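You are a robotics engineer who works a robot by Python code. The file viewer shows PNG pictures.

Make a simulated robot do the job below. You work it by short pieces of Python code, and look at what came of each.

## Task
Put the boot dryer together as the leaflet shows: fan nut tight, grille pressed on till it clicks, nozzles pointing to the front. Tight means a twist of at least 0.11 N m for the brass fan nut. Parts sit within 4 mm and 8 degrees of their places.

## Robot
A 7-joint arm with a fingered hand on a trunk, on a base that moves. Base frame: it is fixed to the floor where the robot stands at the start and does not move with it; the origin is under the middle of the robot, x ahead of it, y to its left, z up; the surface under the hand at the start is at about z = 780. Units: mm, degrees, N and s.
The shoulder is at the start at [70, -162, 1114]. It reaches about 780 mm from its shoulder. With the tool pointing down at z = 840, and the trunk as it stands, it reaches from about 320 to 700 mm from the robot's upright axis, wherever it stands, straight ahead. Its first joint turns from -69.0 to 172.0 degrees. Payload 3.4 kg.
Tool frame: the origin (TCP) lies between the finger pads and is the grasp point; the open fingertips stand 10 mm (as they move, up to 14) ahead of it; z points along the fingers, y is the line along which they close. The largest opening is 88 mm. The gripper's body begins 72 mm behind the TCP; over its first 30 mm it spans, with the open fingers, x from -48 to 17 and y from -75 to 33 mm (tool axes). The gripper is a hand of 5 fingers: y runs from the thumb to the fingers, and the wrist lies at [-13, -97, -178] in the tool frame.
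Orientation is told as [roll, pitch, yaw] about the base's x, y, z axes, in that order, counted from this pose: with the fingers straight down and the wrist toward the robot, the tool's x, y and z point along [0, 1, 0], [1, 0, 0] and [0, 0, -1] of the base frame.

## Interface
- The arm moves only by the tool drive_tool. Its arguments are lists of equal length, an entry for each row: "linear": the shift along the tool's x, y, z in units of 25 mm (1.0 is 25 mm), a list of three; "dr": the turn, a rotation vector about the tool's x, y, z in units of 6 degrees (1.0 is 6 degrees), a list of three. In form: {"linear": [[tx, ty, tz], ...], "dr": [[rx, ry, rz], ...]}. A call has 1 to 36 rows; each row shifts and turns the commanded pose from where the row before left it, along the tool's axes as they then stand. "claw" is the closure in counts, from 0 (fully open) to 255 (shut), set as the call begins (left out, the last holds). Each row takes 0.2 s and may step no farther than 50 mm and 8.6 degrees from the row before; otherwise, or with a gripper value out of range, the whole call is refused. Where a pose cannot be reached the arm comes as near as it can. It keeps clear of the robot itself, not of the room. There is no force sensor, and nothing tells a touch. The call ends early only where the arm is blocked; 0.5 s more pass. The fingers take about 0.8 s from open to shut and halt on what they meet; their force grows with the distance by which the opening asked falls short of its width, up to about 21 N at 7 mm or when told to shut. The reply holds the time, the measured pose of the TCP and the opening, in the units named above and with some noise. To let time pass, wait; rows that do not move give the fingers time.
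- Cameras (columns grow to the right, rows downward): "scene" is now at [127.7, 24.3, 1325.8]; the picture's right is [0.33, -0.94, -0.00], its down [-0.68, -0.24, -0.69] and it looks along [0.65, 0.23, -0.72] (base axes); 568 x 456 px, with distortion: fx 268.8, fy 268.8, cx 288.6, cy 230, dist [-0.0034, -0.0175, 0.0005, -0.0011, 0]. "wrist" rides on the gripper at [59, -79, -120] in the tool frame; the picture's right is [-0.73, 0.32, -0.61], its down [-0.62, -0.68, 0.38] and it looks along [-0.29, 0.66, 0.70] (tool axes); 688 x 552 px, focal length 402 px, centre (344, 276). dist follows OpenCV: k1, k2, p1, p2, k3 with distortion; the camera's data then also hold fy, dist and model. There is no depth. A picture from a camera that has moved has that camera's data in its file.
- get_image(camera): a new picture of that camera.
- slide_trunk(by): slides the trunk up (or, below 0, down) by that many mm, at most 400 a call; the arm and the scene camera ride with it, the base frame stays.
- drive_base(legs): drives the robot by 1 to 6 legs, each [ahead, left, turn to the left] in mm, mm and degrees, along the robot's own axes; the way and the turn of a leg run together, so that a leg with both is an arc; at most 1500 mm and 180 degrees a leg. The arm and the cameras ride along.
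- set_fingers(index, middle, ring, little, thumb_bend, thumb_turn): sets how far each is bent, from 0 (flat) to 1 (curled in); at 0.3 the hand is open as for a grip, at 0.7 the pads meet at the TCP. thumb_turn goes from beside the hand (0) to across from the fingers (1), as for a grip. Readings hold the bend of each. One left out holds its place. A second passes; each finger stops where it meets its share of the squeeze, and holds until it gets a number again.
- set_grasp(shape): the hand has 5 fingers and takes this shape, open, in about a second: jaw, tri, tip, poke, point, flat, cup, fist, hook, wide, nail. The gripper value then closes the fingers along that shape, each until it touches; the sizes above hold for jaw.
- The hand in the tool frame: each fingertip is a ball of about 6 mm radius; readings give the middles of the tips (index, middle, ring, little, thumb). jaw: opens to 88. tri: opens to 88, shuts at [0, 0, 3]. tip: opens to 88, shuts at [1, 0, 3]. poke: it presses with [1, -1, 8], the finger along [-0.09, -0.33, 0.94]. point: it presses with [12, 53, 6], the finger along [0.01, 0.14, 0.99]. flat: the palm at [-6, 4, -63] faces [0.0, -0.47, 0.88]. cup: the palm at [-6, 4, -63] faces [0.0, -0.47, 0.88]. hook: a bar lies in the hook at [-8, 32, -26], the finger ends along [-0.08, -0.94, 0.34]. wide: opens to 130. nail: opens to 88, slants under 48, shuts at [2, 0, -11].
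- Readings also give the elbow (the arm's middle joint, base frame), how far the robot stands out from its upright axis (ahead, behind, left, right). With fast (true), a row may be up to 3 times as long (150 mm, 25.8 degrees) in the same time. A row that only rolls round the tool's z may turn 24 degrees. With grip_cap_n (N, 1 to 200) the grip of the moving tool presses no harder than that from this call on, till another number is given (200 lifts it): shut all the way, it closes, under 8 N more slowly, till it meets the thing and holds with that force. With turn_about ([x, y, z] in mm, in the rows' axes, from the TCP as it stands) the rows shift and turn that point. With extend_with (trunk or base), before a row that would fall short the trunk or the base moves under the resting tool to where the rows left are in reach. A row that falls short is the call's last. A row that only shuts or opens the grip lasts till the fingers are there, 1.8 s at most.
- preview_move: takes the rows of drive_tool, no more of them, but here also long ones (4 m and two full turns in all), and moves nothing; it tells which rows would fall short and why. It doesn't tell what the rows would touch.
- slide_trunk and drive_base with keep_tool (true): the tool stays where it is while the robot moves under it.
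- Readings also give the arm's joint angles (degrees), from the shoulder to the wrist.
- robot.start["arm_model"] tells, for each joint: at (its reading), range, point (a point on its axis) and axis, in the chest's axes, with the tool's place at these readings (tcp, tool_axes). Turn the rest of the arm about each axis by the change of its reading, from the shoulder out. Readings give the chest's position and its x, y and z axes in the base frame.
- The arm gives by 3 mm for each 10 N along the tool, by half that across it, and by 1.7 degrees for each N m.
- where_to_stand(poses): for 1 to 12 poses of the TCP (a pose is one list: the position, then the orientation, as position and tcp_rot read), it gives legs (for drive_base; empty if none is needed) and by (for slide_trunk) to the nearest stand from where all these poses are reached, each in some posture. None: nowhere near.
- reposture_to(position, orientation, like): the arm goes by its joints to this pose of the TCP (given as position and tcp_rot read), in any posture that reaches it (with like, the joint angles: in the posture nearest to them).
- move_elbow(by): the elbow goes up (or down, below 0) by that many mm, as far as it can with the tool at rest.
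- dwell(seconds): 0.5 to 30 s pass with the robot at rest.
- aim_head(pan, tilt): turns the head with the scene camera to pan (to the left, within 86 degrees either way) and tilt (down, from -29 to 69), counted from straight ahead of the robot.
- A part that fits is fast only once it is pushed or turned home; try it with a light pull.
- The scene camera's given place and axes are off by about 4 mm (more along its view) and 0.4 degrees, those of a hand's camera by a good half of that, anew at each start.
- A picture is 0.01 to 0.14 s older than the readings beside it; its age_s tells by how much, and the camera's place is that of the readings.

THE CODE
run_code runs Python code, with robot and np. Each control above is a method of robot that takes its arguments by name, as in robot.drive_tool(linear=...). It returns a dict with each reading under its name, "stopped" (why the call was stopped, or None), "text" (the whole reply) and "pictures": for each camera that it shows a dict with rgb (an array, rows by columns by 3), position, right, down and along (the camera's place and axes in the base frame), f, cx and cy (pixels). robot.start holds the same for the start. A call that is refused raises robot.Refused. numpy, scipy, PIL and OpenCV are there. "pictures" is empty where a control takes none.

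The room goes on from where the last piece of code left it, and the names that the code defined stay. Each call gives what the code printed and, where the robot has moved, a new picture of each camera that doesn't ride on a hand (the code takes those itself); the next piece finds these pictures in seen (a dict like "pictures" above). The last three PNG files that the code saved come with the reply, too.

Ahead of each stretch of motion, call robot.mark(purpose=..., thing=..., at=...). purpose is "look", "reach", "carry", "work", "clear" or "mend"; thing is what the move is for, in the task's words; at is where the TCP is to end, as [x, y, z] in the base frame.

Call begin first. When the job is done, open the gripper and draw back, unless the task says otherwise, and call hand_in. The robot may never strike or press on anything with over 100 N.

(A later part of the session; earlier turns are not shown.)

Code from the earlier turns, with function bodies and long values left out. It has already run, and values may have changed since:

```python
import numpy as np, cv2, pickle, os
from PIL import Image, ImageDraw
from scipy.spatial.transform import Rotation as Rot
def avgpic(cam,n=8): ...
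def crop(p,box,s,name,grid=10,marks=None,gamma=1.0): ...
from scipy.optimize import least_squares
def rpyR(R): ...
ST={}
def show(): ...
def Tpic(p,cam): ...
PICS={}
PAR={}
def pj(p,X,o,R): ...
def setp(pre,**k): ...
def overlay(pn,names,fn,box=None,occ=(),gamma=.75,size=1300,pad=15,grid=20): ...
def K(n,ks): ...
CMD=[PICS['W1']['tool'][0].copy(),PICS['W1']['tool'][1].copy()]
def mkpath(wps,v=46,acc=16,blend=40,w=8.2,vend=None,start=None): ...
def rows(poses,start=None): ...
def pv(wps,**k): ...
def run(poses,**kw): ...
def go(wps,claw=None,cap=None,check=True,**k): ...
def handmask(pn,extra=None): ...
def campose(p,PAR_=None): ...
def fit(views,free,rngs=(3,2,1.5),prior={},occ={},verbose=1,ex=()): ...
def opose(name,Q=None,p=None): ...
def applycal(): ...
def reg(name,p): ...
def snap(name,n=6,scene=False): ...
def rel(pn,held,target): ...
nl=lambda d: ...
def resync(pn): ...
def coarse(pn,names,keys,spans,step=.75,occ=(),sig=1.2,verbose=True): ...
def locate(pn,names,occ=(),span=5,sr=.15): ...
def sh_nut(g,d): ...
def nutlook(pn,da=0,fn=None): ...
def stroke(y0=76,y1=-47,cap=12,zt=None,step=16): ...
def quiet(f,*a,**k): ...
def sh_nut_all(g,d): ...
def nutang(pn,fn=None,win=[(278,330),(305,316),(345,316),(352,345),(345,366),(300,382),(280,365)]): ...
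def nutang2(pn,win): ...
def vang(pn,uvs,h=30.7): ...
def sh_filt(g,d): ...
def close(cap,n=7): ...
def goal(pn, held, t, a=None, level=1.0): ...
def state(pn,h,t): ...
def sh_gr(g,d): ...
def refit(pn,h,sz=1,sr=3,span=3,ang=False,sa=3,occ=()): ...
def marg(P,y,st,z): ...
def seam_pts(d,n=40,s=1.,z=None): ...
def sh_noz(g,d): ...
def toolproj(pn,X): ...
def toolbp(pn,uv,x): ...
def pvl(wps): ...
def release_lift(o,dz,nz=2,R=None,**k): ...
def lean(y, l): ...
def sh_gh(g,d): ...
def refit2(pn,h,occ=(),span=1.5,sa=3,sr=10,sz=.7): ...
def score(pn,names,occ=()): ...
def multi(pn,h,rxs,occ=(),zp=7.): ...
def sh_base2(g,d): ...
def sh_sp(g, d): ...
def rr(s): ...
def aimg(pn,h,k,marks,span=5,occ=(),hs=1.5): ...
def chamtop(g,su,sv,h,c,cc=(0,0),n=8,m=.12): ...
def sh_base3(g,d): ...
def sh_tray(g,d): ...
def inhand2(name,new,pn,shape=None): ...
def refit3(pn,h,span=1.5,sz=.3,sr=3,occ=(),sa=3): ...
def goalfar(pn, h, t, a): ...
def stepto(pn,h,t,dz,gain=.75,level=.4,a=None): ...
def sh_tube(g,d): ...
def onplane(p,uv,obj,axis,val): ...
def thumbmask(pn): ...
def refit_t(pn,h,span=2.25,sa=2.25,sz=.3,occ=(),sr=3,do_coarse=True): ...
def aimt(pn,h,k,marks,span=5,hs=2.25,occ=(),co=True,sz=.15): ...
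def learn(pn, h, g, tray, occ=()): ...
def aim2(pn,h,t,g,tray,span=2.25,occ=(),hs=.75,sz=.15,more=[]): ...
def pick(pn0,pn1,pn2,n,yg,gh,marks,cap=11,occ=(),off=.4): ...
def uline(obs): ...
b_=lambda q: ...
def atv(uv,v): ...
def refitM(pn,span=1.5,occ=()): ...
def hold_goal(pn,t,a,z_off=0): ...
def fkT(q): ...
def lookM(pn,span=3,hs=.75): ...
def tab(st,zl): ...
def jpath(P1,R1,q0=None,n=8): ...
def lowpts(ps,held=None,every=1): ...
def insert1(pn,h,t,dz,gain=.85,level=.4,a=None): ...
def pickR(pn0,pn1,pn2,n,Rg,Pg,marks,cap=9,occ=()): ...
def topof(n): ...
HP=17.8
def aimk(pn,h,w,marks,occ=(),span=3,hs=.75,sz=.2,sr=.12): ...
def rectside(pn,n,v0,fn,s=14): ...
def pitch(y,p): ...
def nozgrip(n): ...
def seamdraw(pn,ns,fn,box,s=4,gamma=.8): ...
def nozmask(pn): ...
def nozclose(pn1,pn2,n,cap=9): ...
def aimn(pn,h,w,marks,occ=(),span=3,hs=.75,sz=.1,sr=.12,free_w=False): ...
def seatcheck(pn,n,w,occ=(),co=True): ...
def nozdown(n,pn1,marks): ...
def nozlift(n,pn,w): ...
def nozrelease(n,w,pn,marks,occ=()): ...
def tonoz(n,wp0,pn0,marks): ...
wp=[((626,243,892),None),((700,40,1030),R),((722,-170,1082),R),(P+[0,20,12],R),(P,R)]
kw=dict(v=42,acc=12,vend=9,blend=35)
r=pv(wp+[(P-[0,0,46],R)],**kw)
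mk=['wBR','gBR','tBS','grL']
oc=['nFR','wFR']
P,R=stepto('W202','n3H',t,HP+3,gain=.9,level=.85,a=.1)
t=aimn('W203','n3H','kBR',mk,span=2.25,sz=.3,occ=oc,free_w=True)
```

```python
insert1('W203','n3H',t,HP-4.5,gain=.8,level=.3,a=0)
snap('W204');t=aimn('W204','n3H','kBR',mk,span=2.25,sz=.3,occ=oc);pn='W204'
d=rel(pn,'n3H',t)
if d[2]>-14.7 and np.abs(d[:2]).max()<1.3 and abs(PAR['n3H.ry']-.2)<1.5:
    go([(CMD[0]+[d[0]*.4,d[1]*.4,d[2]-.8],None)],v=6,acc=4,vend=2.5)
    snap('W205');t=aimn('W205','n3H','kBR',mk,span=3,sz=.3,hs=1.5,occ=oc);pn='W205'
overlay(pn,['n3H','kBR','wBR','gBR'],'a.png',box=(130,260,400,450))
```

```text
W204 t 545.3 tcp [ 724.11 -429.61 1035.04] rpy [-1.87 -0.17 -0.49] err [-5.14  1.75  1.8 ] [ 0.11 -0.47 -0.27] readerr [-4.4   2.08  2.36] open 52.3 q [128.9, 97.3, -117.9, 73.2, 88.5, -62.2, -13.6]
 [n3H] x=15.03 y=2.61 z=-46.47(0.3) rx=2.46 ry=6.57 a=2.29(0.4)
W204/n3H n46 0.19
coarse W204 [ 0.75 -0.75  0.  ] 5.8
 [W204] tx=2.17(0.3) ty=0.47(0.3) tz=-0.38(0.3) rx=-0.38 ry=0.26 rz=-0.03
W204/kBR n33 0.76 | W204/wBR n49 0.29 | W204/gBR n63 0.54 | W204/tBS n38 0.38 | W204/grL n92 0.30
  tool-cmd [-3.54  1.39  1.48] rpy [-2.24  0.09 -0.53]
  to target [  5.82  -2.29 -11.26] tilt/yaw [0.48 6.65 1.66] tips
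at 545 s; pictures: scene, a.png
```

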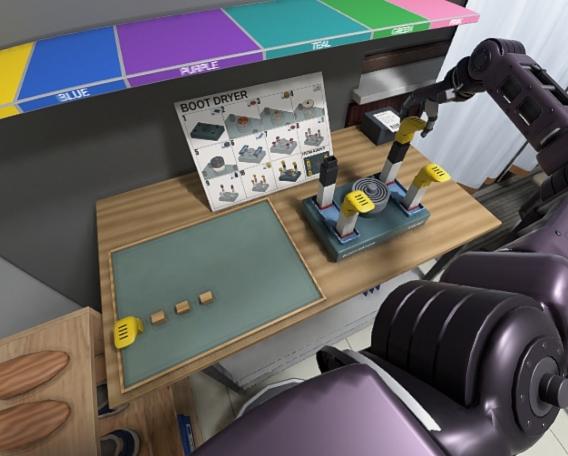

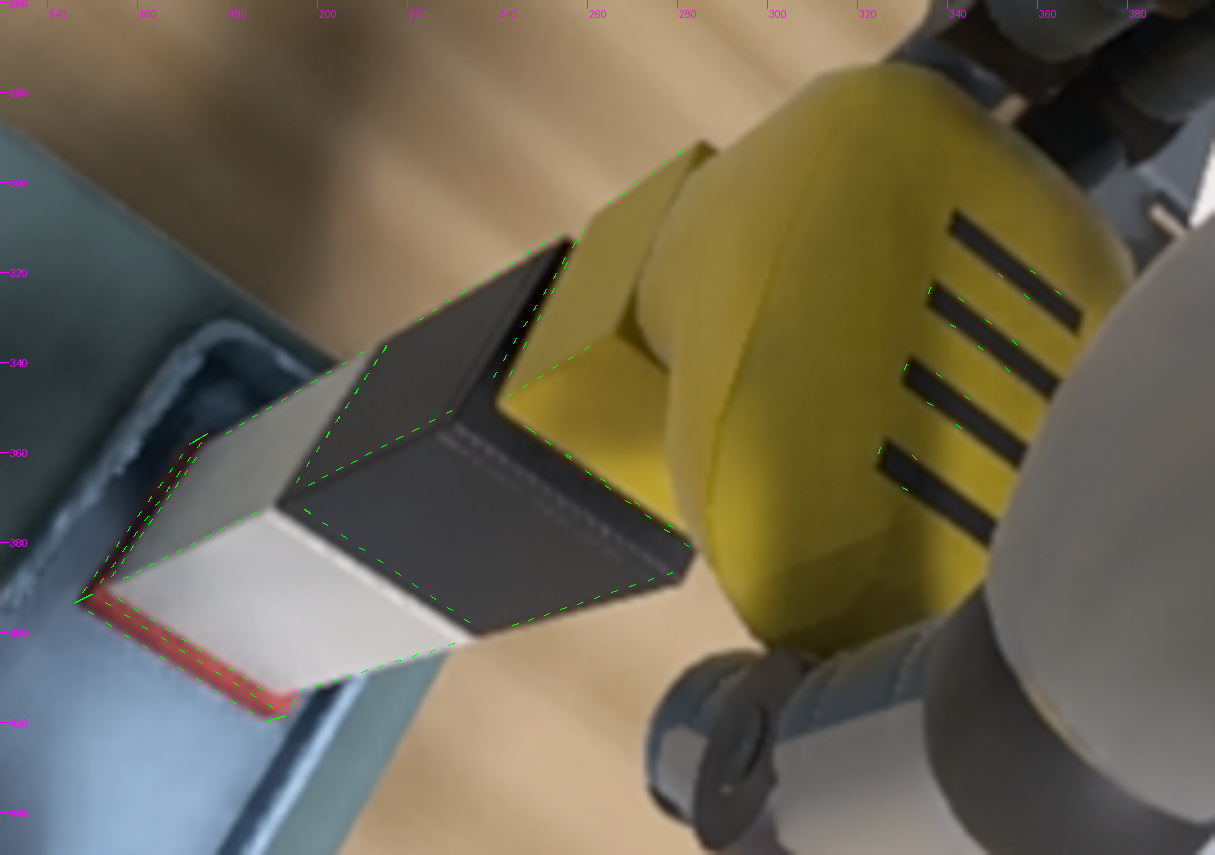

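```python
pn='W204'
sav={k:PAR[k] for k in K('wBR','x y a rx ry')+K('kBR','x y z a rx ry')}
locate(pn,['gBR','tBS','grL'],occ=['n3H','kBR','wBR','nFR','wFR'],span=3)
coarse(pn,['wBR','kBR'],K('wBR','rx ry')+K('kBR','rx ry'),[2.25,3,2.25,3.75],step=.75,occ=['n3H'])
fit({pn:['wBR','kBR']},K('wBR','x y a rx ry')+K('kBR','x y z a rx ry'),rngs=(2.5,2,1.5),prior={'wBR.x':(51.8,.5),'wBR.y':(-104.7,.5),'kBR.x':(0,.5),'kBR.y':(0,.5),'kBR.z':(74.3,.4)},occ={pn:['n3H']})
t2=topof('kBR');print(t2,t);state(pn,'n3H',t2);print(Rot.from_matrix(opose('kBR')[0]).as_euler('xyz',degrees=True));print(ST['fingertips'])
overlay(pn,['n3H','kBR','wBR','gBR'],'a.png',box=(130,260,330,440),gamma=.6)
crop(PICS['W204'],(200,290,300,400),11,'b.png',gamma=.45)
s=Tpic(avgpic('scene',8),'scene');crop(s,(370,100,450,200),11,'c.png',grid=10,gamma=.8)
```

```text
coarse W204 [ 0.   -1.5   0.75] 6.03
 [W204] tx=0.33(0.5) ty=-1.27(0.4) tz=1.08(0.4) rx=0.00 ry=-0.01 rz=-0.15
W204/gBR n63 0.35 | W204/tBS n37 0.43 | W204/grL n92 0.22
  tool-cmd [-4.97  0.27  2.88] rpy [-1.86 -0.17 -0.65]
coarse W204 [ 0.   -0.75  1.5   0.75] 5.91
 [wBR] x=51.74 y=-104.43 a=0.80(0.3) rx=0.17 ry=-1.60 [kBR] x=-0.47 y=-0.02 z=74.19(0.4) a=1.30(0.4) rx=2.28 ry=4.81
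W204/wBR n64 0.11 | W204/kBR n58 0.20
[ 746.36 -433.57  976.48] [ 746.49 -431.6   976.9 ]
  to target [  6.9   -3.41 -13.16] tilt/yaw [0.85 6.37 1.58] tips 
[2.51 3.14 2.15]
[[8.0, 34.3, 4.4], [-7.0, 33.5, 4.0], [-21.4, -4.1, -54.9], [-30.6, -4.3, -59.1], [-0.4, -30.4, 1.6]]
at 545 s; pictures: a.png, b.png, c.png
```

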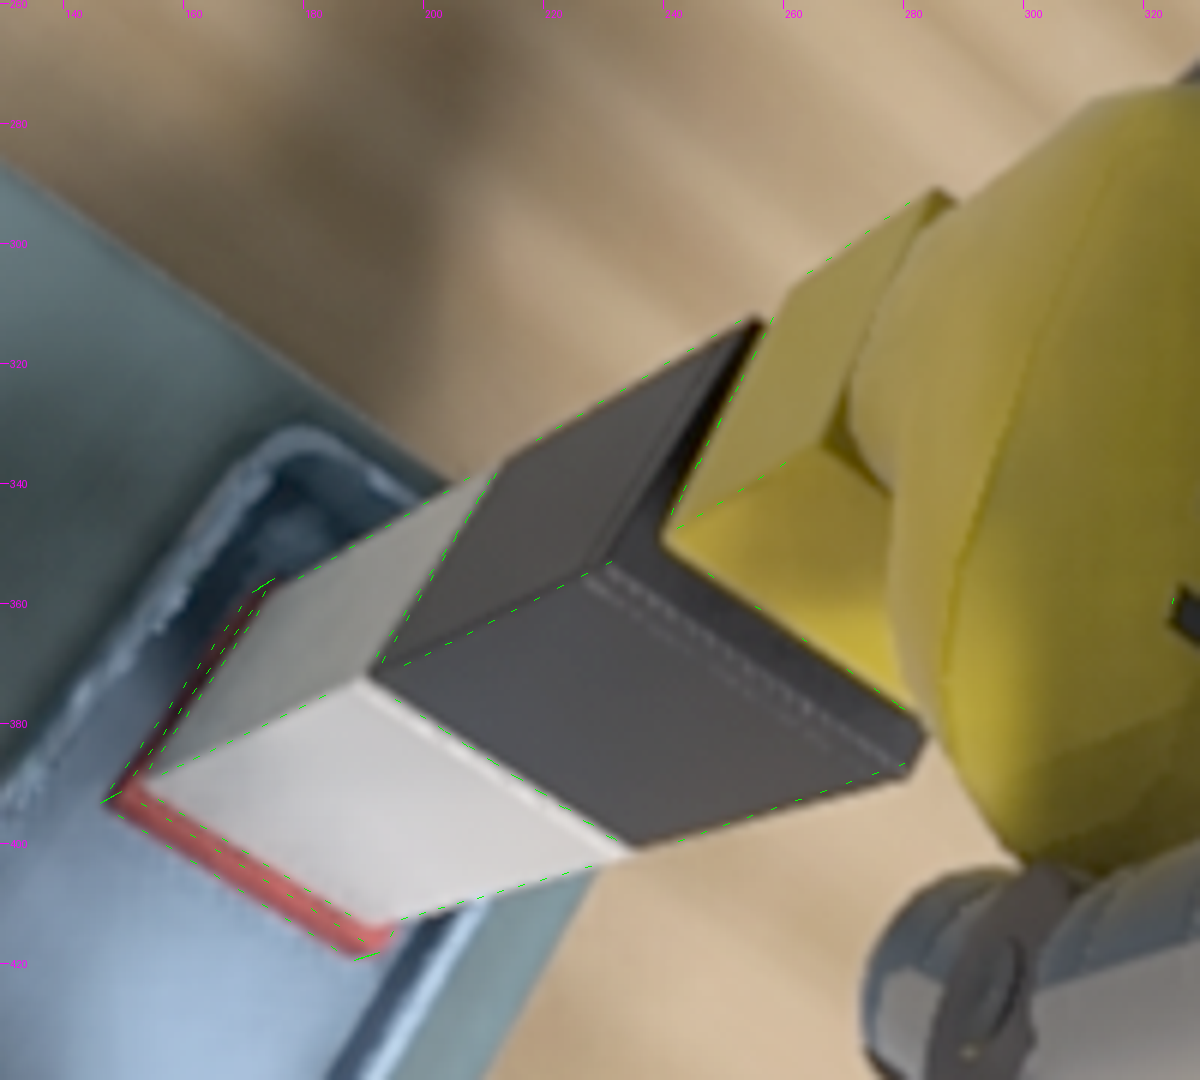

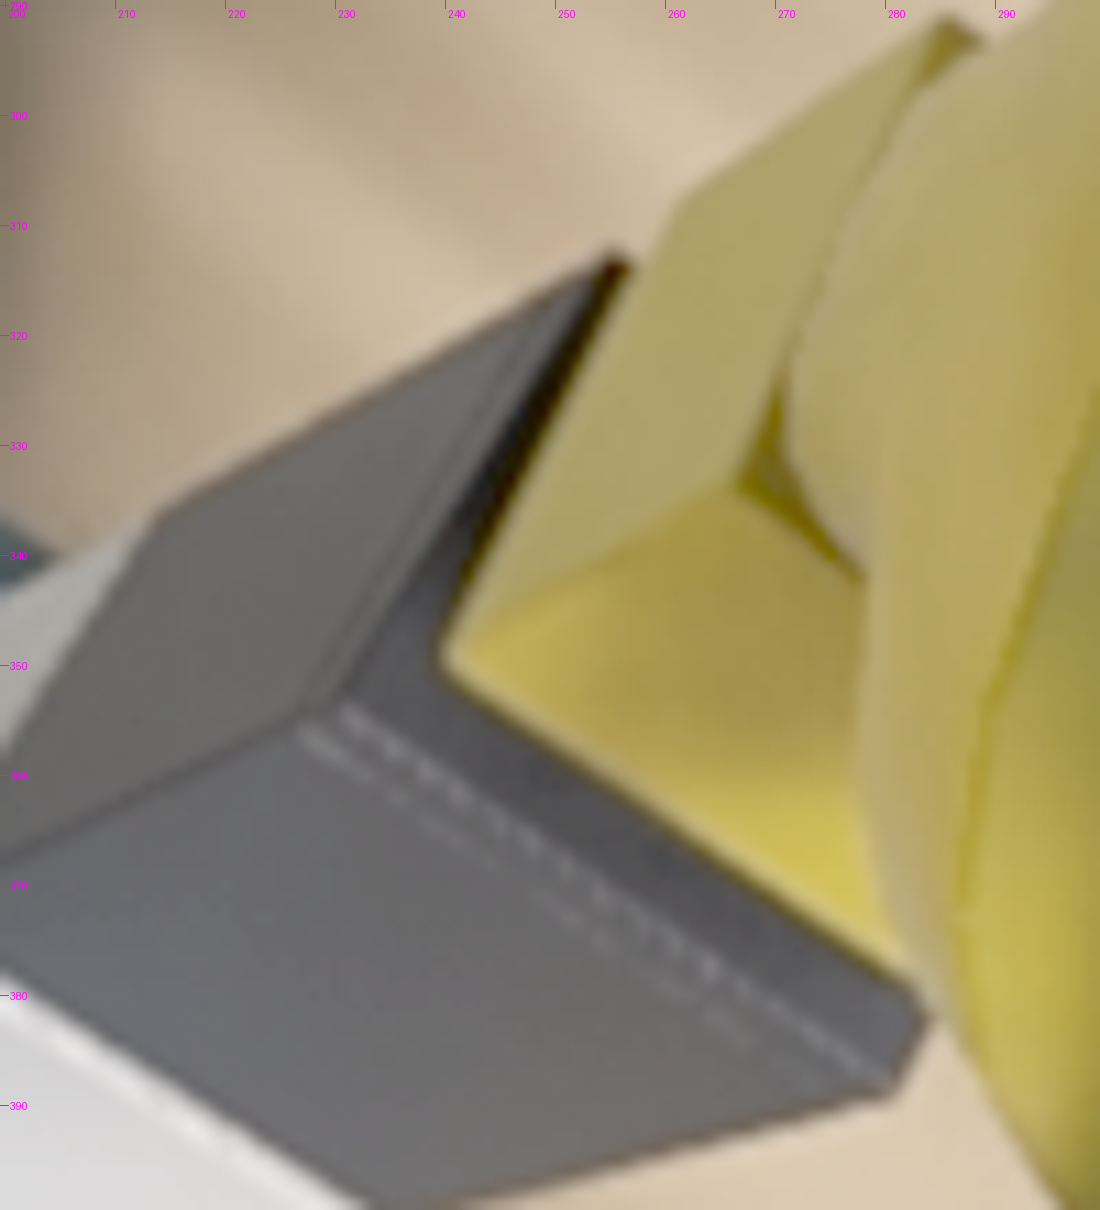

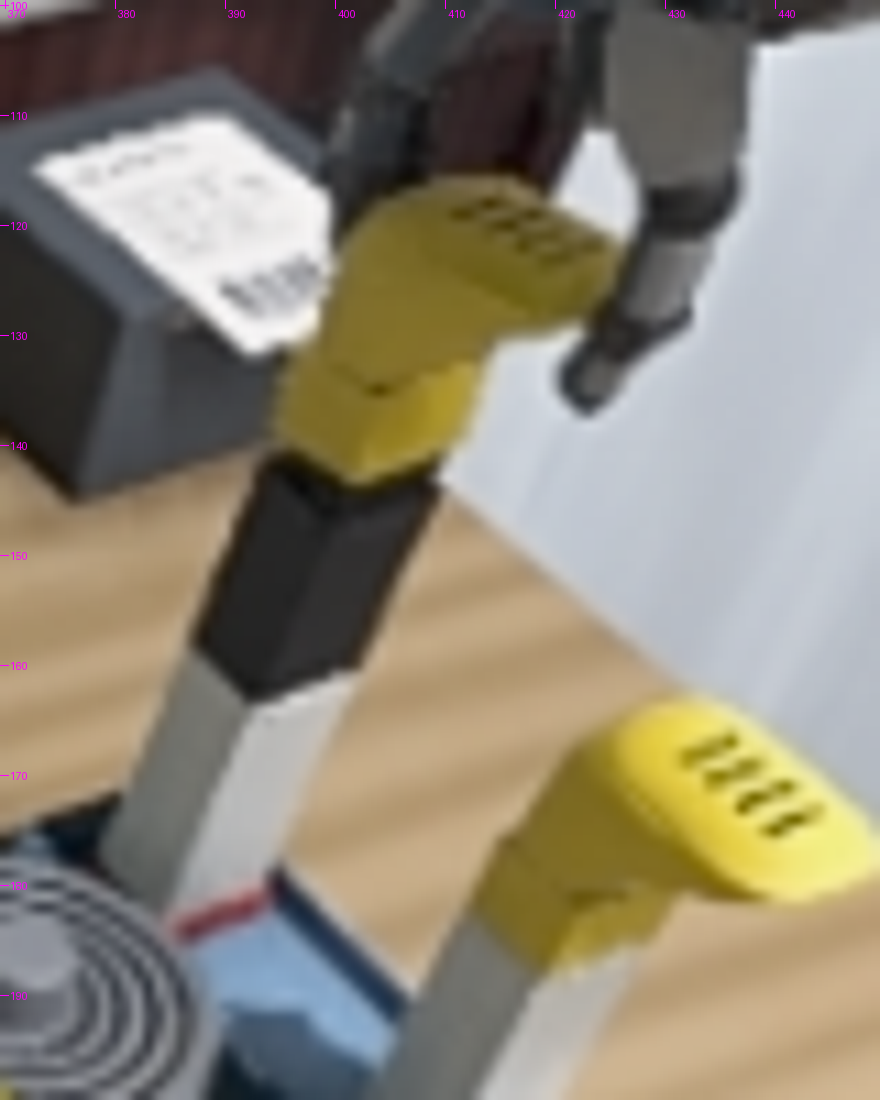

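```python
PAR.update(sav);p=PICS[pn]
obs=np.array([(230.5,354),(255,312),(283.5,382),(190.5,371.5),(213.5,336),(234,401)])
L=np.array([[-13.5,16.5,53.8],[13.5,16.5,53.8],[-13.5,-16.5,53.8],[-13.5,16.5,0],[13.5,16.5,0],[-13.5,-16.5,0]])
ks=K('wBR','rx ry')+K('kBR','x y z a rx ry')
def rs(x):
    PAR.update(zip(ks,map(float,x)));R,t_=opose('kBR')
    return np.r_[(pj(p,L@R.T+t_,*campose(p))-obs).ravel()/.7,x[2]/.5,x[3]/.5,(x[4]-74.3)/.4,x[5]/2,x[6]/2,x[7]/2]
x=least_squares(rs,[PAR[k] for k in ks]).x;print(dict(zip(ks,x.round(2))),rs(x).round(1))
fit({pn:['wBR','kBR']},K('wBR','x y a rx ry')+K('kBR','x y z a rx ry'),rngs=(1.5,1.2),prior={'wBR.x':(51.8,.5),'wBR.y':(-104.7,.5),'kBR.x':(0,.5),'kBR.y':(0,.5),'kBR.z':(74.3,.4)})
t2=topof('kBR');print(t2,t);state(pn,'n3H',t2);print(Rot.from_matrix(opose('kBR')[0]).as_euler('xyz',degrees=True))
overlay(pn,['n3H','kBR','wBR','gBR'],'a.png',box=(130,260,330,440),gamma=.6)
```

```text
{'wBR.rx': np.float64(-0.1), 'wBR.ry': np.float64(-1.26), 'kBR.x': np.float64(-0.04), 'kBR.y': np.float64(0.03), 'kBR.z': np.float64(73.81), 'kBR.a': np.float64(2.53), 'kBR.rx': np.float64(0.56), 'kBR.ry': np.float64(0.82)} [ 1.  -2.5 -0.6 -3.5 -0.4  5.7 -1.   1.9 -1.3 -1.4  2.9 -0.7 -0.1  0.1 -1.2  1.3  0.3  0.4]
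 [wBR] x=51.74 y=-104.44 a=0.80 rx=0.17 ry=-1.56 [kBR] x=-0.19 y=0.10 z=74.27(0.4) a=-0.57(0.4) rx=0.13 ry=0.45
W204/wBR n69 0.09 | W204/kBR n78 0.23
[ 742.6  -431.47  976.69] [ 746.49 -431.6   976.9 ]
  to target [  3.14  -1.31 -12.94] tilt/yaw [0.85 6.37 1.58] tips 
[ 0.29 -1.11  0.16]
at 545 s; pictures: a.png
```

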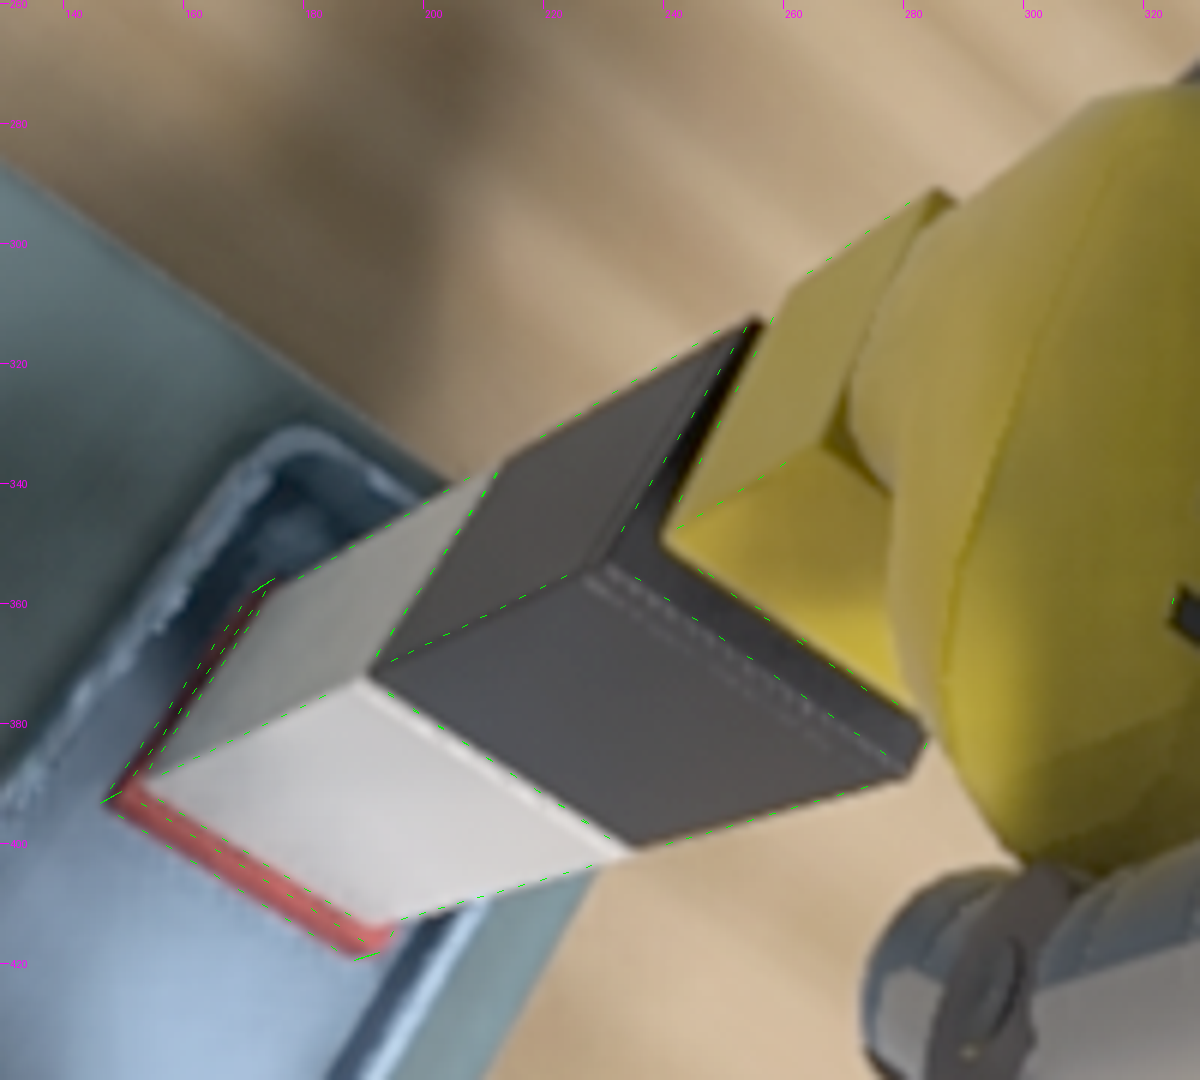

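```python
hs={k:PAR[k] for k in K('n3H','x y z rx ry a')}
nozmask(pn);fit({pn:['n3H']},K('n3H','x y z rx ry a'),rngs=(2,1.5,1.2));state(pn,'n3H',t2)
Rn3,tn3=opose('n3H',None,PICS[pn]);o=campose(PICS[pn])[0];dr=(tn3-o)/np.linalg.norm(tn3-o)
s=Tpic(avgpic('scene',16),'scene');reg('S6',s);applycal()
try:
    locate('S6',['kBR','wBR','nFR','wFR','grL'],span=4,sr=.3)
except Exception as e:print(e)
p=PICS['S6'];ims=[]
for h in(8,13,18):
    tt=tn3+dr*((t2[2]+h-tn3[2])/dr[2]);B=np.array([[13.5,16.5,0],[-13.5,16.5,0],[-13.5,-16.5,0],[-13.5,-16.5,20],[-13.5,16.5,20],[-13.5,16.5,0]])@Rn3.T+tt
    R_,t_=opose('kBR');C=np.array([[13.5,16.5,53.8],[-13.5,16.5,53.8],[-13.5,-16.5,53.8],[-13.5,-16.5,0],[-13.5,16.5,0],[13.5,16.5,0],[13.5,16.5,53.8]])@R_.T+t_
    crop(p,(382,112,428,170),10,'t.png',grid=0,gamma=.7,marks=[pj(p,B,*campose(p)),pj(p,C,*campose(p))]);ims.append(np.array(Image.open('t.png')));print(h,t2-tt)
Image.fromarray(np.hstack(ims)).save('a.png')
import os;os.remove('t.png')
```

```text
[n3H] x=14.95(0.3) y=2.56 z=-46.28(0.6) rx=2.27(0.3) ry=6.52 a=2.49(0.4)
W204/n3H n45 0.12
  to target [  3.22  -1.27 -13.14] tilt/yaw [0.68 6.33 1.77] tips 
coarse S6 [-0.25 -0.25 -1.  ] 4.8
 [S6] tx=-0.86(1.2) ty=-0.33(1.3) tz=1.00(1.3) rx=0.15 ry=-0.06 rz=-0.04
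S6/kBR n110 0.27 | S6/wBR n66 0.19 | S6/nFR n69 0.22 | S6/wFR n66 0.17 | S6/grL n194 0.27
'tool'
8 [ 0.3   0.65 -8.  ]
13 [  3.14  -1.22 -13.  ]
18 [  5.98  -3.08 -18.  ]
at 545 s; pictures: a.png
```

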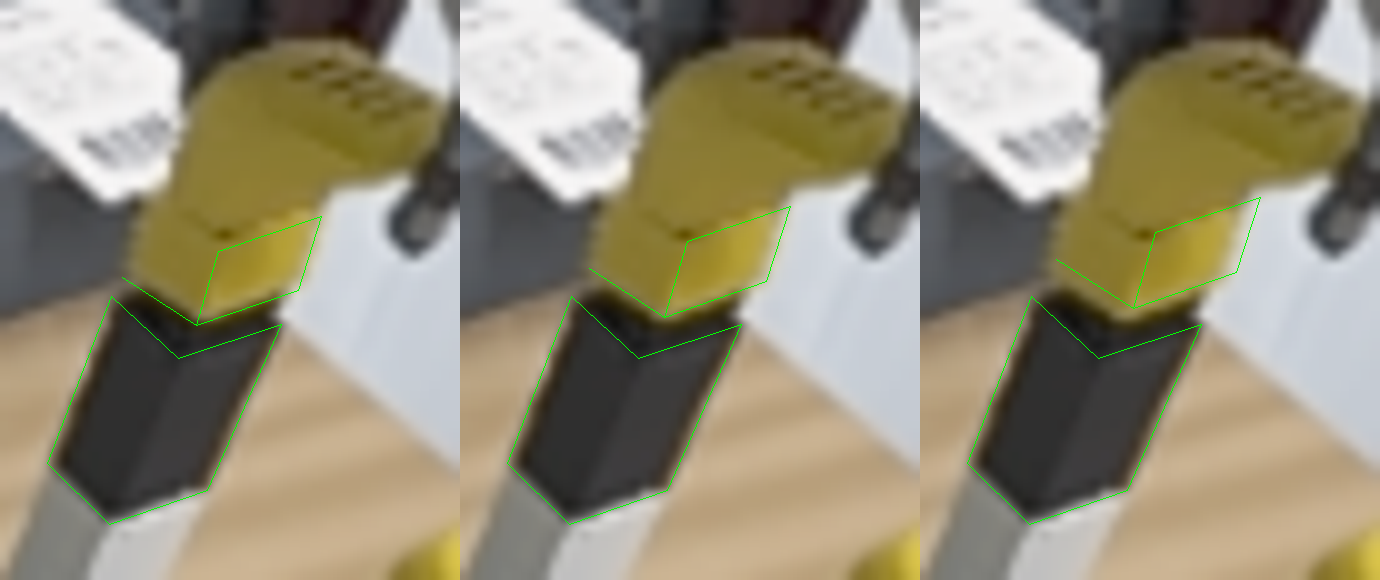

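```python
tn=np.array([745.6,-431.3,t2[2]]);off=np.array([1.2,-.8,-1.4])  # along-ray doubt: take the middle
h0=tn3[2]-t2[2]
P,R=goal('W204','n3H',tn-np.r_[off[:2],0]+[0,0,h0],a=.3,level=.95);print(P-CMD[0],rpyR(R))
ps=mkpath([(P,R)],v=8,acc=8,w=1.7);ps+=[(P+[0,0,-z],R) for z in(1,2.5,4)]
li,dr_=rows(ps);r=robot.preview_move(linear=li,dr=dr_);print(len(ps),r['text'][:60])
if 'every row' in r['text']:
    run(ps);snap('W205');pn='W205';print(ST['fingertips'])
    nozmask(pn);refit_t(pn,'n3H',span=3,sa=4.5,sz=.6);m=PICS[pn]['mask'];handmask(pn);PICS[pn]['mask']|=m
    locate(pn,['gBR','tBS','grL'],occ=['n3H','kBR','wBR','nFR','wFR'],span=3)
    def colfit(pn,w,k,h=None,i=1,j=-1):
        setp(w,rx=.2,ry=0);setp(k,rx=0,ry=0,x=0,y=0,z=74.3)
        coarse(pn,[w,k],K(w,'rx ry'),[2,2.5],step=.25,occ=[h] if h else ())
        fit({pn:[w,k]},K(w,'x y a rx ry')+K(k,'x y z a rx ry'),rngs=(2,1.5,1.2),prior={w+'.x':(i*51.8,.5),w+'.y':(j*104.7,.5),k+'.x':(0,.5),k+'.y':(0,.5),k+'.z':(74.3,.4),k+'.rx':(0,1),k+'.ry':(0,1)},occ={pn:[h] if h else ()})
        return topof(k)
    t2=colfit(pn,'wBR','kBR','n3H');print(t2);state(pn,'n3H',t2)
    overlay(pn,['n3H','kBR','wBR','gBR'],'a.png',box=(130,260,400,450),gamma=.6)
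```

```text
[ 0.24  0.56 -1.83] [-2.42 -5.71 -1.64]
8 every row is in reach
fingertips at the last pose, as now be
W205 t 547.4 tcp [ 726.02 -430.18 1031.41] rpy [-2.46 -6.16 -1.81] err [-3.47  0.61  4.  ] [-0.06 -0.45 -0.18] readerr [-4.45  1.48  3.69] open 52.1 q [128.6, 101.8, -117.4, 78.6, 85.6, -56.0, -11.1]
[[8.0, 34.3, 4.4], [-7.0, 33.5, 4.0], [-21.4, -4.1, -54.9], [-30.6, -4.3, -59.1], [-0.1, -29.2, 2.4]]
 [n3H] x=14.74(0.3) y=2.84 z=-46.34(0.4) rx=2.83 ry=6.82 a=1.22(0.4)
W205/n3H n47 0.21
coarse W205 [-0.75  0.   -0.75] 5.87
 [W205] tx=-0.56(0.5) ty=-0.61(0.5) tz=0.20(0.5) rx=0.12 ry=0.06 rz=-0.09
W205/gBR n70 0.51 | W205/tBS n32 0.37 | W205/grL n58 0.26
  tool-cmd [-4.24  0.09  3.97] rpy [-2.34 -6.1  -1.92]
coarse W205 [-0.25  0.5 ] 6.02
 [wBR] x=51.65 y=-104.41 a=0.95(0.3) rx=0.28 ry=0.32 [kBR] x=-0.22 y=0.21 z=74.25(0.3) a=-1.14(0.4) rx=0.05 ry=0.78
W205/wBR n62 0.15 | W205/kBR n75 0.22
[ 746.98 -431.5   976.71]
  to target [  2.12  -1.08 -10.09] tilt/yaw [ 0.52  0.71 -0.8 ] tips
at 547 s; pictures: scene, a.png
```

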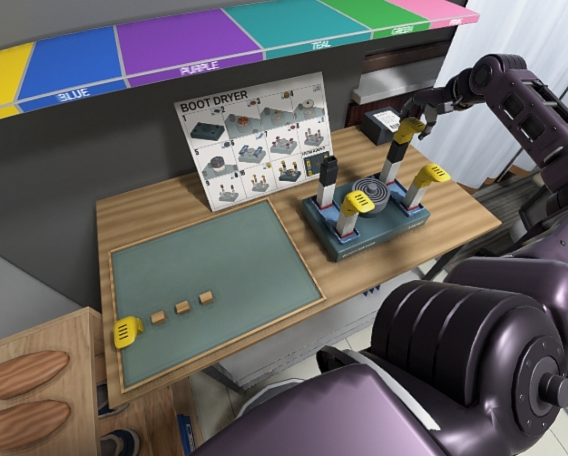

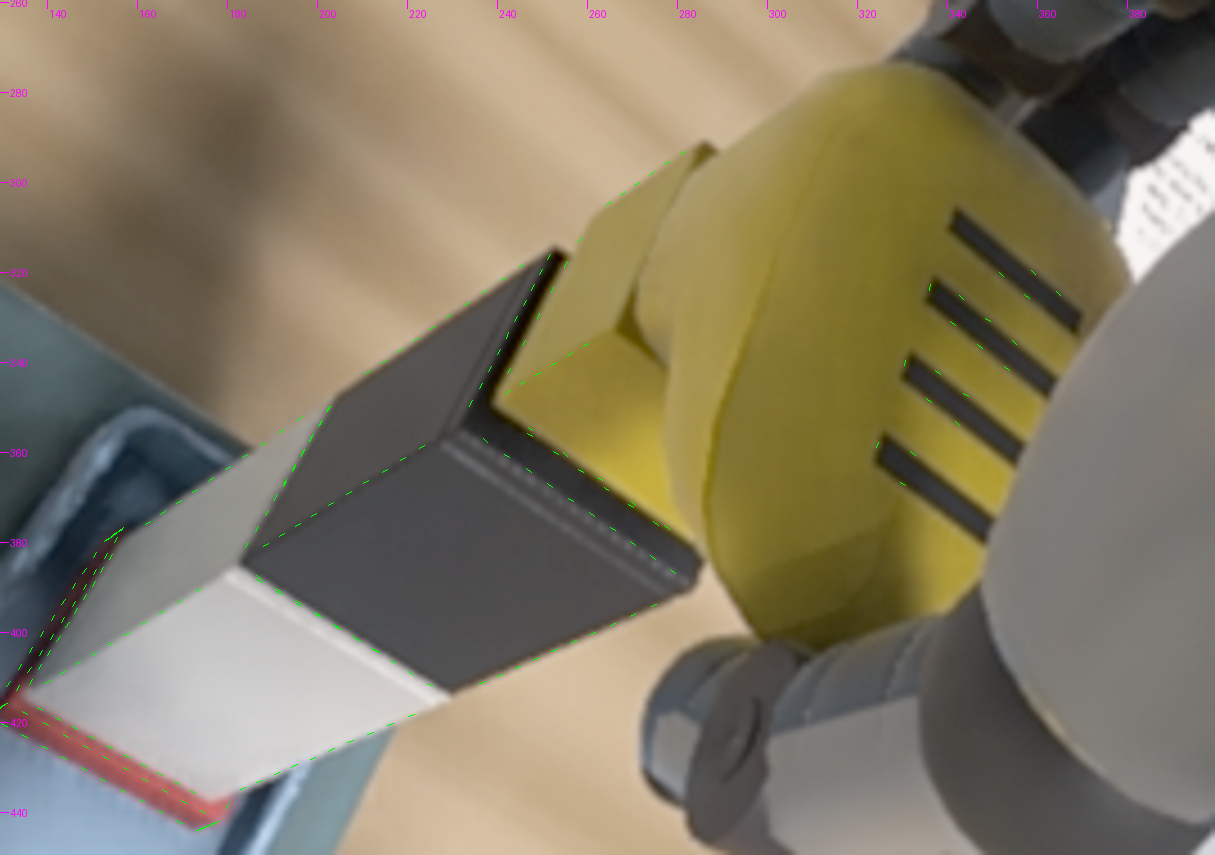

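```python
go([(CMD[0]+[.3,-.2,-8.5],None)],v=3,acc=2.5,vend=2)
snap('W206');pn='W206';print(ST['fingertips'])
nozmask(pn);refit_t(pn,'n3H',span=3,sa=4.5,sz=.6);m=PICS[pn]['mask'];handmask(pn);PICS[pn]['mask']|=m
locate(pn,['gBR','tBS','grL'],occ=['n3H','kBR','wBR','nFR','wFR'],span=3)
t2=colfit(pn,'wBR','kBR','n3H');print(t2);state(pn,'n3H',t2)
overlay(pn,['n3H','kBR','wBR','gBR'],'a.png',box=(130,260,400,450),gamma=.6)
```

```text
W206 t 548.4 tcp [ 725.54 -429.42 1022.8 ] rpy [-2.43 -6.36 -1.82] err [-4.25  1.57  3.89] [-0.03 -0.65 -0.19] readerr [-4.83  0.46  4.09] open 52.2 q [128.0, 102.1, -118.4, 78.7, 86.0, -54.2, -11.3]
[[8.0, 34.3, 4.4], [-7.0, 33.5, 4.0], [-21.4, -4.1, -54.9], [-30.6, -4.3, -59.1], [-0.1, -29.2, 2.4]]
 [n3H] x=15.18 y=2.51 z=-46.21(0.4) rx=2.60 ry=6.54 a=1.50(0.3)
W206/n3H n47 0.13
coarse W206 [-1.5  -0.75  1.5 ] 5.83
 [W206] tx=-1.16(0.5) ty=-1.08(0.4) tz=1.59(0.4) rx=0.10 ry=0.00 rz=-0.11
W206/gBR n68 0.46 | W206/tBS n31 0.74 | W206/grL n64 0.31
  tool-cmd [-5.55  0.5   5.35] rpy [-2.33 -6.35 -1.94]
coarse W206 [-0.25  0.5 ] 6.04
 [wBR] x=51.70 y=-104.44 a=0.86 rx=0.26 ry=0.26 [kBR] x=-0.08 y=0.24 z=74.12(0.3) a=-1.36(0.4) rx=0.13 ry=0.10(0.4)
W206/wBR n64 0.11 | W206/kBR n60 0.13
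[ 746.41 -431.53  976.58]
  to target [ 1.96 -0.99 -3.37] tilt/yaw [ 0.29  0.18 -0.56] tips
at 548 s; pictures: scene, a.png
```

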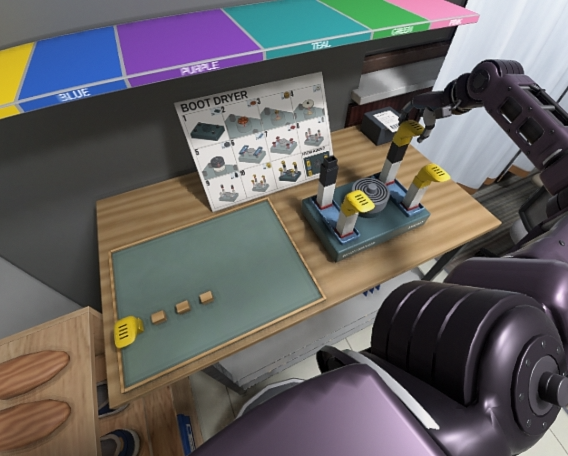

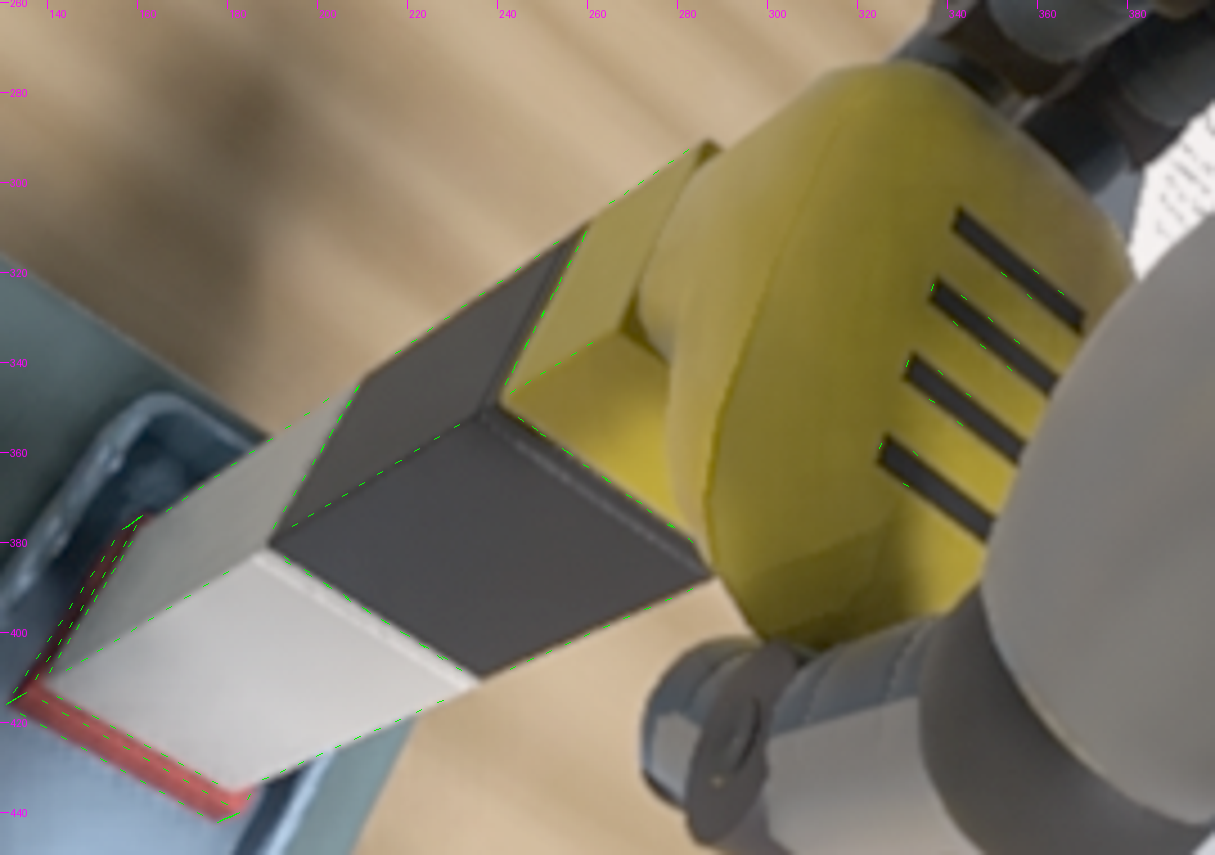

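```python
nozrelease('nBR','kBR','W207',['wBR','gBR','tBS','grL'],occ=['nFR','wFR'])
s=Tpic(avgpic('scene',12),'scene');crop(s,(370,110,450,200),11,'c.png',grid=10,gamma=.8)
```

```text
W207 t 550.1 tcp [ 724.17 -429.62 1070.62] rpy [-2.47 -6.16 -1.86] err [-5.62  1.37  3.71] [-0.06 -0.45 -0.23] readerr [-5.03  1.33  2.59] open 77.5 q [128.6, 100.4, -110.3, 78.4, 84.4, -63.0, -10.5]
coarse W207 [-0.75  0.    0.  ] 6.12
 [W207] tx=-0.01(0.4) ty=-0.53(0.4) tz=-0.29(0.4) rx=0.10 ry=0.01 rz=-0.15
W207/wBR n64 0.12 | W207/gBR n64 0.42 | W207/tBS n32 0.66 | W207/grL n50 0.23
  tool-cmd [-5.82  0.8   3.29] rpy [-2.37 -6.15 -2.02]
 [nBR] x=-0.86(0.3) y=0.30 z=55.90(0.5) a=0.51(0.5) rx=-0.11(0.3) ry=0.05(0.3) [kBR] x=-0.08 y=0.29 a=-1.26(0.4) rx=0.03 ry=-0.04
W207/nBR n60 0.14 | W207/kBR n54 0.21
at 550 s; pictures: scene, b.png, c.png
```

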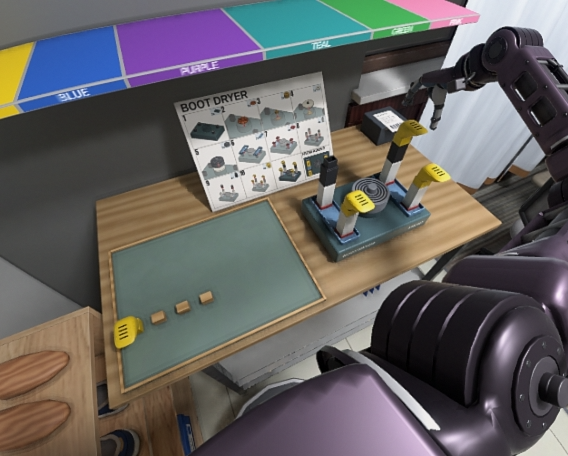

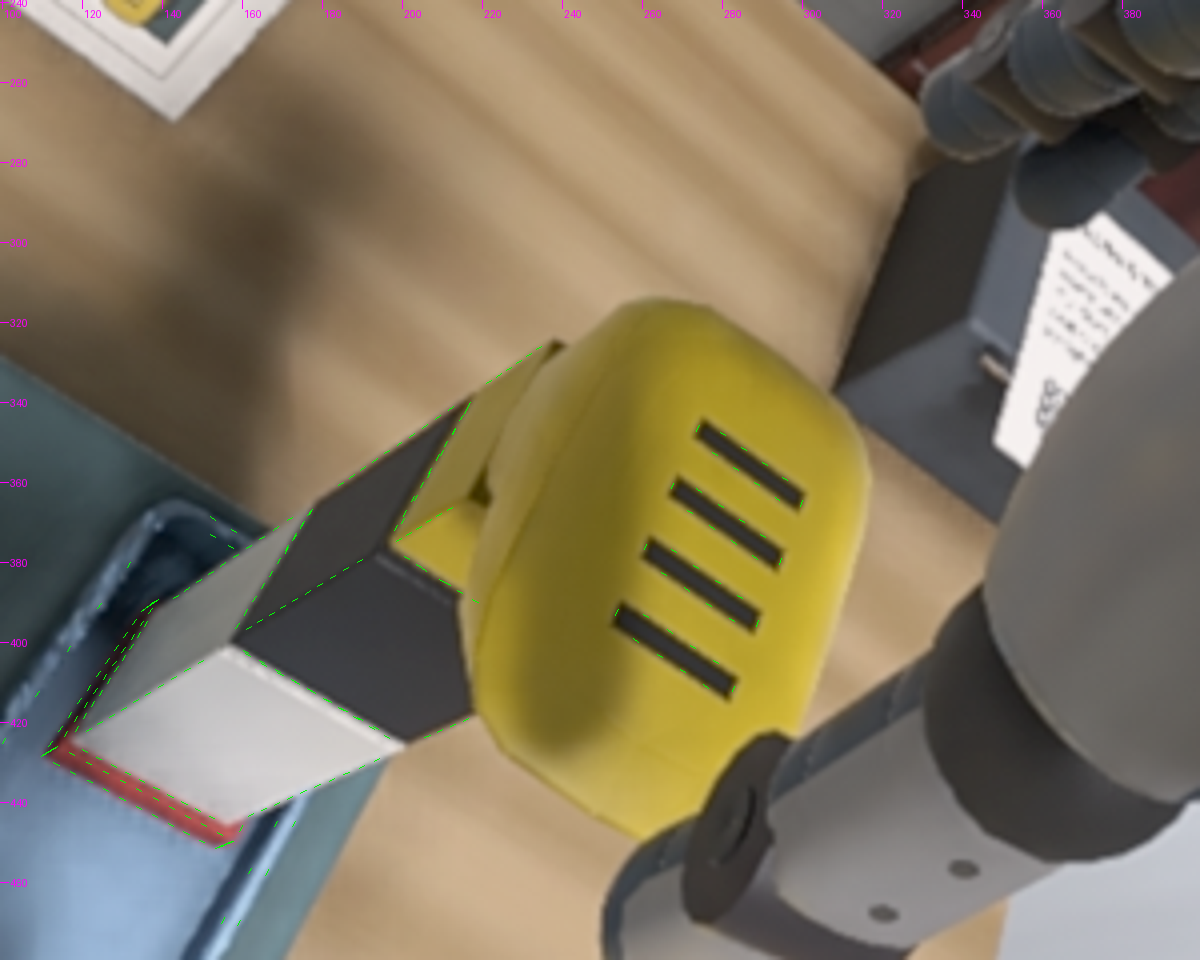

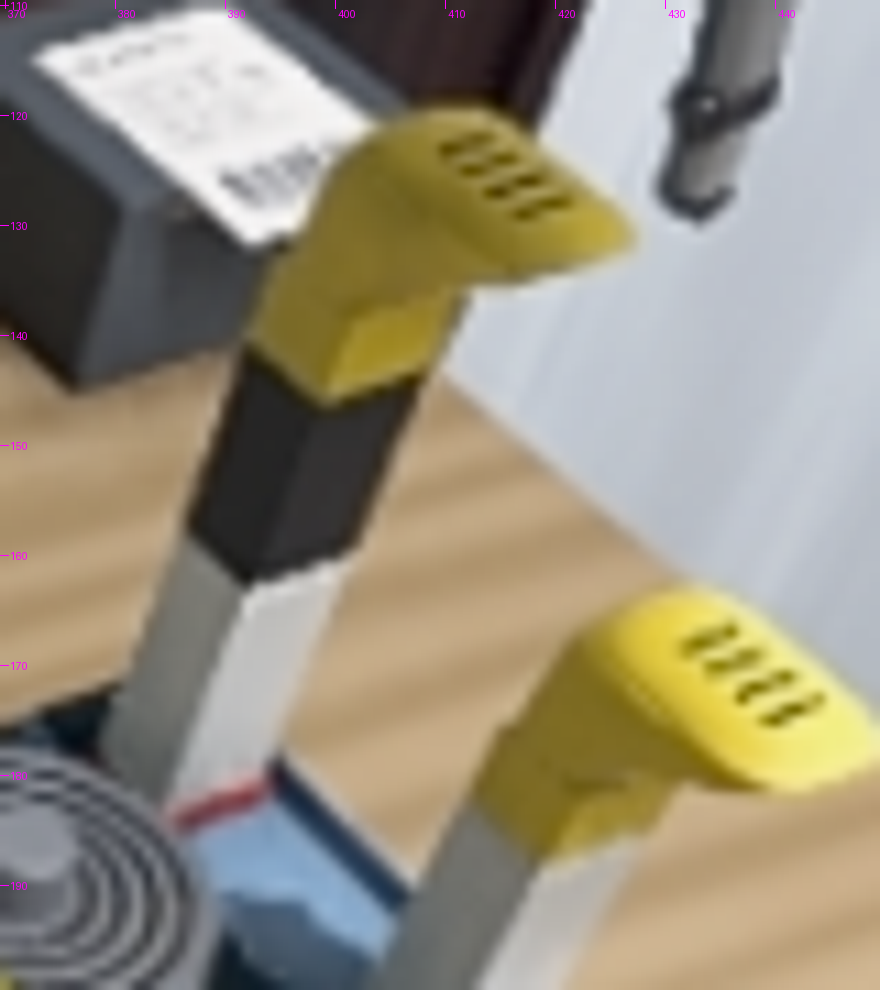

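```python
CMD[0]=CMD[0]+[3,0,-2]  # the arm's usual offset at the dryer is not there at the parts tray
tonoz('n4',[((718,-200,1072),pitch(0,0)),((685,110,985),pitch(0,5))],'W208',['n4'])
```

```text
22 rows: every row is in reach
fingertips at the last pose, as now bent (base frame): [[575.0, 465.0, 824.0], [578.0, 451.0, 826.0], [536.0, 427.0, 880.0], [537.0, 418.0, 885.0], [488.0, 437.0, 834.0]]
W208 t 555.4 tcp [618.33 312.92 866.83] rpy [-0.05  4.61 -0.28] err [ 0.73  0.45 -3.82] [-0.05 -0.39 -0.22] readerr [ 2.35  0.27 -4.04] open 77.5 q [85.7, -7.1, -116.5, 93.5, 54.1, -80.6, 123.5]
coarse W208 [ 0.   -0.75  1.5 ] 5.85
 [W208] tx=1.14(0.4) ty=-0.90(0.5) tz=-0.22(0.5) rx=-0.05 ry=0.00 rz=-0.01
W208/n4 n53 0.12
  tool-cmd [ 1.84 -0.58 -3.99] rpy [-0.1   4.62 -0.29]
off [-0.16 -0.58 32.01]
at 555 s; pictures: scene, a.png
```

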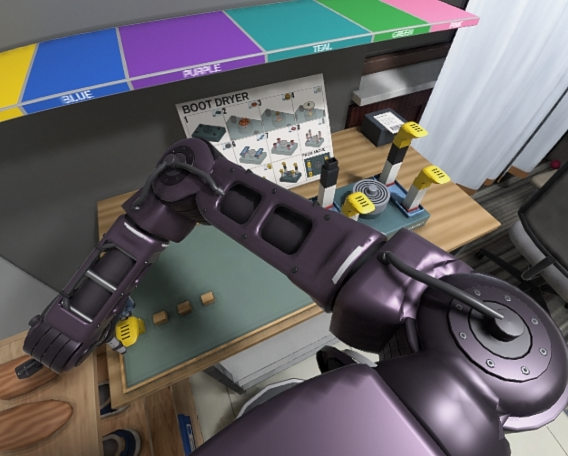

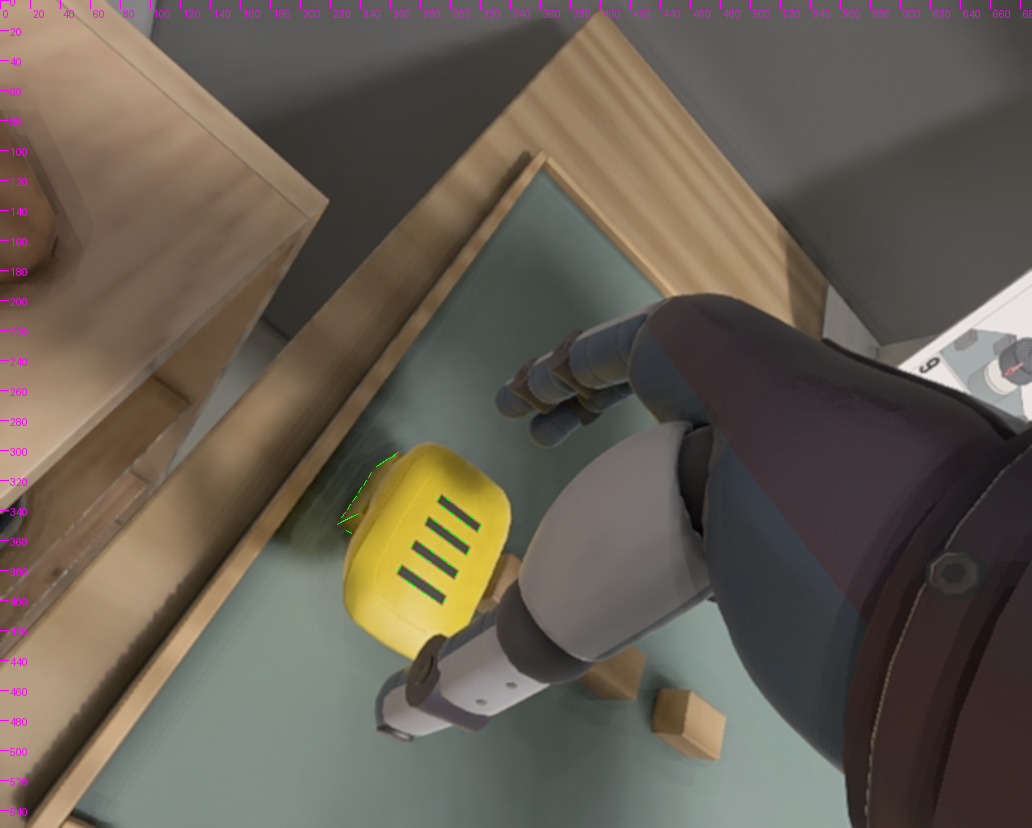

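```python
Pn,Rn=nozgrip('n4');r=pv([(Pn,Rn),(Pn+[0,0,22],Rn),(Pn+[6,-14,58],Rn)]);assert 'every row' in r['text']
nozdown('n4','W209',['n4'])
nozclose('W209','W210','n4')
if 52<ST['opening']<62: nozlift('n4','W211','kBL')
```

```text
5 rows: every row is in reach
fingertips at the last pose, as now bent (base frame): [[581.0, 453.0, 887.0], [585.0, 439.0, 888.0], [542.0, 415.0, 942.0], [544.0, 406.0, 947.0], [495.0, 425.0, 896.0]]
W209 t 556.9 tcp [619.39 311.2  836.86] rpy [-0.1   4.71 -0.26] err [-0.21 -1.27  2.22] [-0.1  -0.29 -0.2 ] readerr [ 1.65 -0.34  0.76] open 77.5 q [80.8, -7.0, -116.9, 90.3, 49.9, -80.2, 122.5]
coarse W209 [ 0.    0.   -0.75] 5.8
 [W209] tx=0.77(0.3) ty=0.19(0.4) tz=-1.27(0.5) rx=-0.02 ry=0.01 rz=-0.02
W209/n4 n45 0.05
  tool-cmd [ 0.52 -1.15  0.96] rpy [-0.12  4.72 -0.28]
[ 0.52 -1.15  0.96]
trim [-0.52  1.15 -0.96]
closed 58.6 [[6.8, 35.8, 3.4], [-7.1, 35.0, 3.0], [0.2, -34.3, 3.3]]
W210 t 559.5 tcp [619.86 311.36 835.58] rpy [-0.05  4.57 -0.19] err [ 0.1  -0.77 -0.03] [-0.05 -0.43 -0.13] readerr [ 0.42  0.67 -0.31] open 58.6 q [80.9, -7.1, -116.8, 90.4, 49.9, -80.3, 122.5]
n4H [ 23.74   1.33 -47.16   0.12  -4.72   0.22]
 [n4H] x=23.72(0.3) y=1.30 z=-47.27(0.3) rx=0.13 ry=-3.28 a=-0.03(0.3)
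W210/n4H n47 0.06
W211 t 560.9 tcp [618.7  312.96 856.79] rpy [-0.02  4.7  -0.2 ] err [-1.06  0.84  1.19] [-0.02 -0.3  -0.15] readerr [-0.7   1.14 -0.11] open 58.1 q [83.9, -6.8, -115.8, 92.8, 52.5, -81.2, 122.7]
 [n4H] x=22.78(0.5) y=1.92 z=-47.36(0.3) rx=0.49 ry=-2.50(0.3) a=0.09(0.3)
W211/n4H n47 0.06
[[6.8, 35.8, 3.4], [-7.1, 35.0, 3.0]] [0.2, -34.3, 3.3]
at 561 s; pictures: scene, a.png
```

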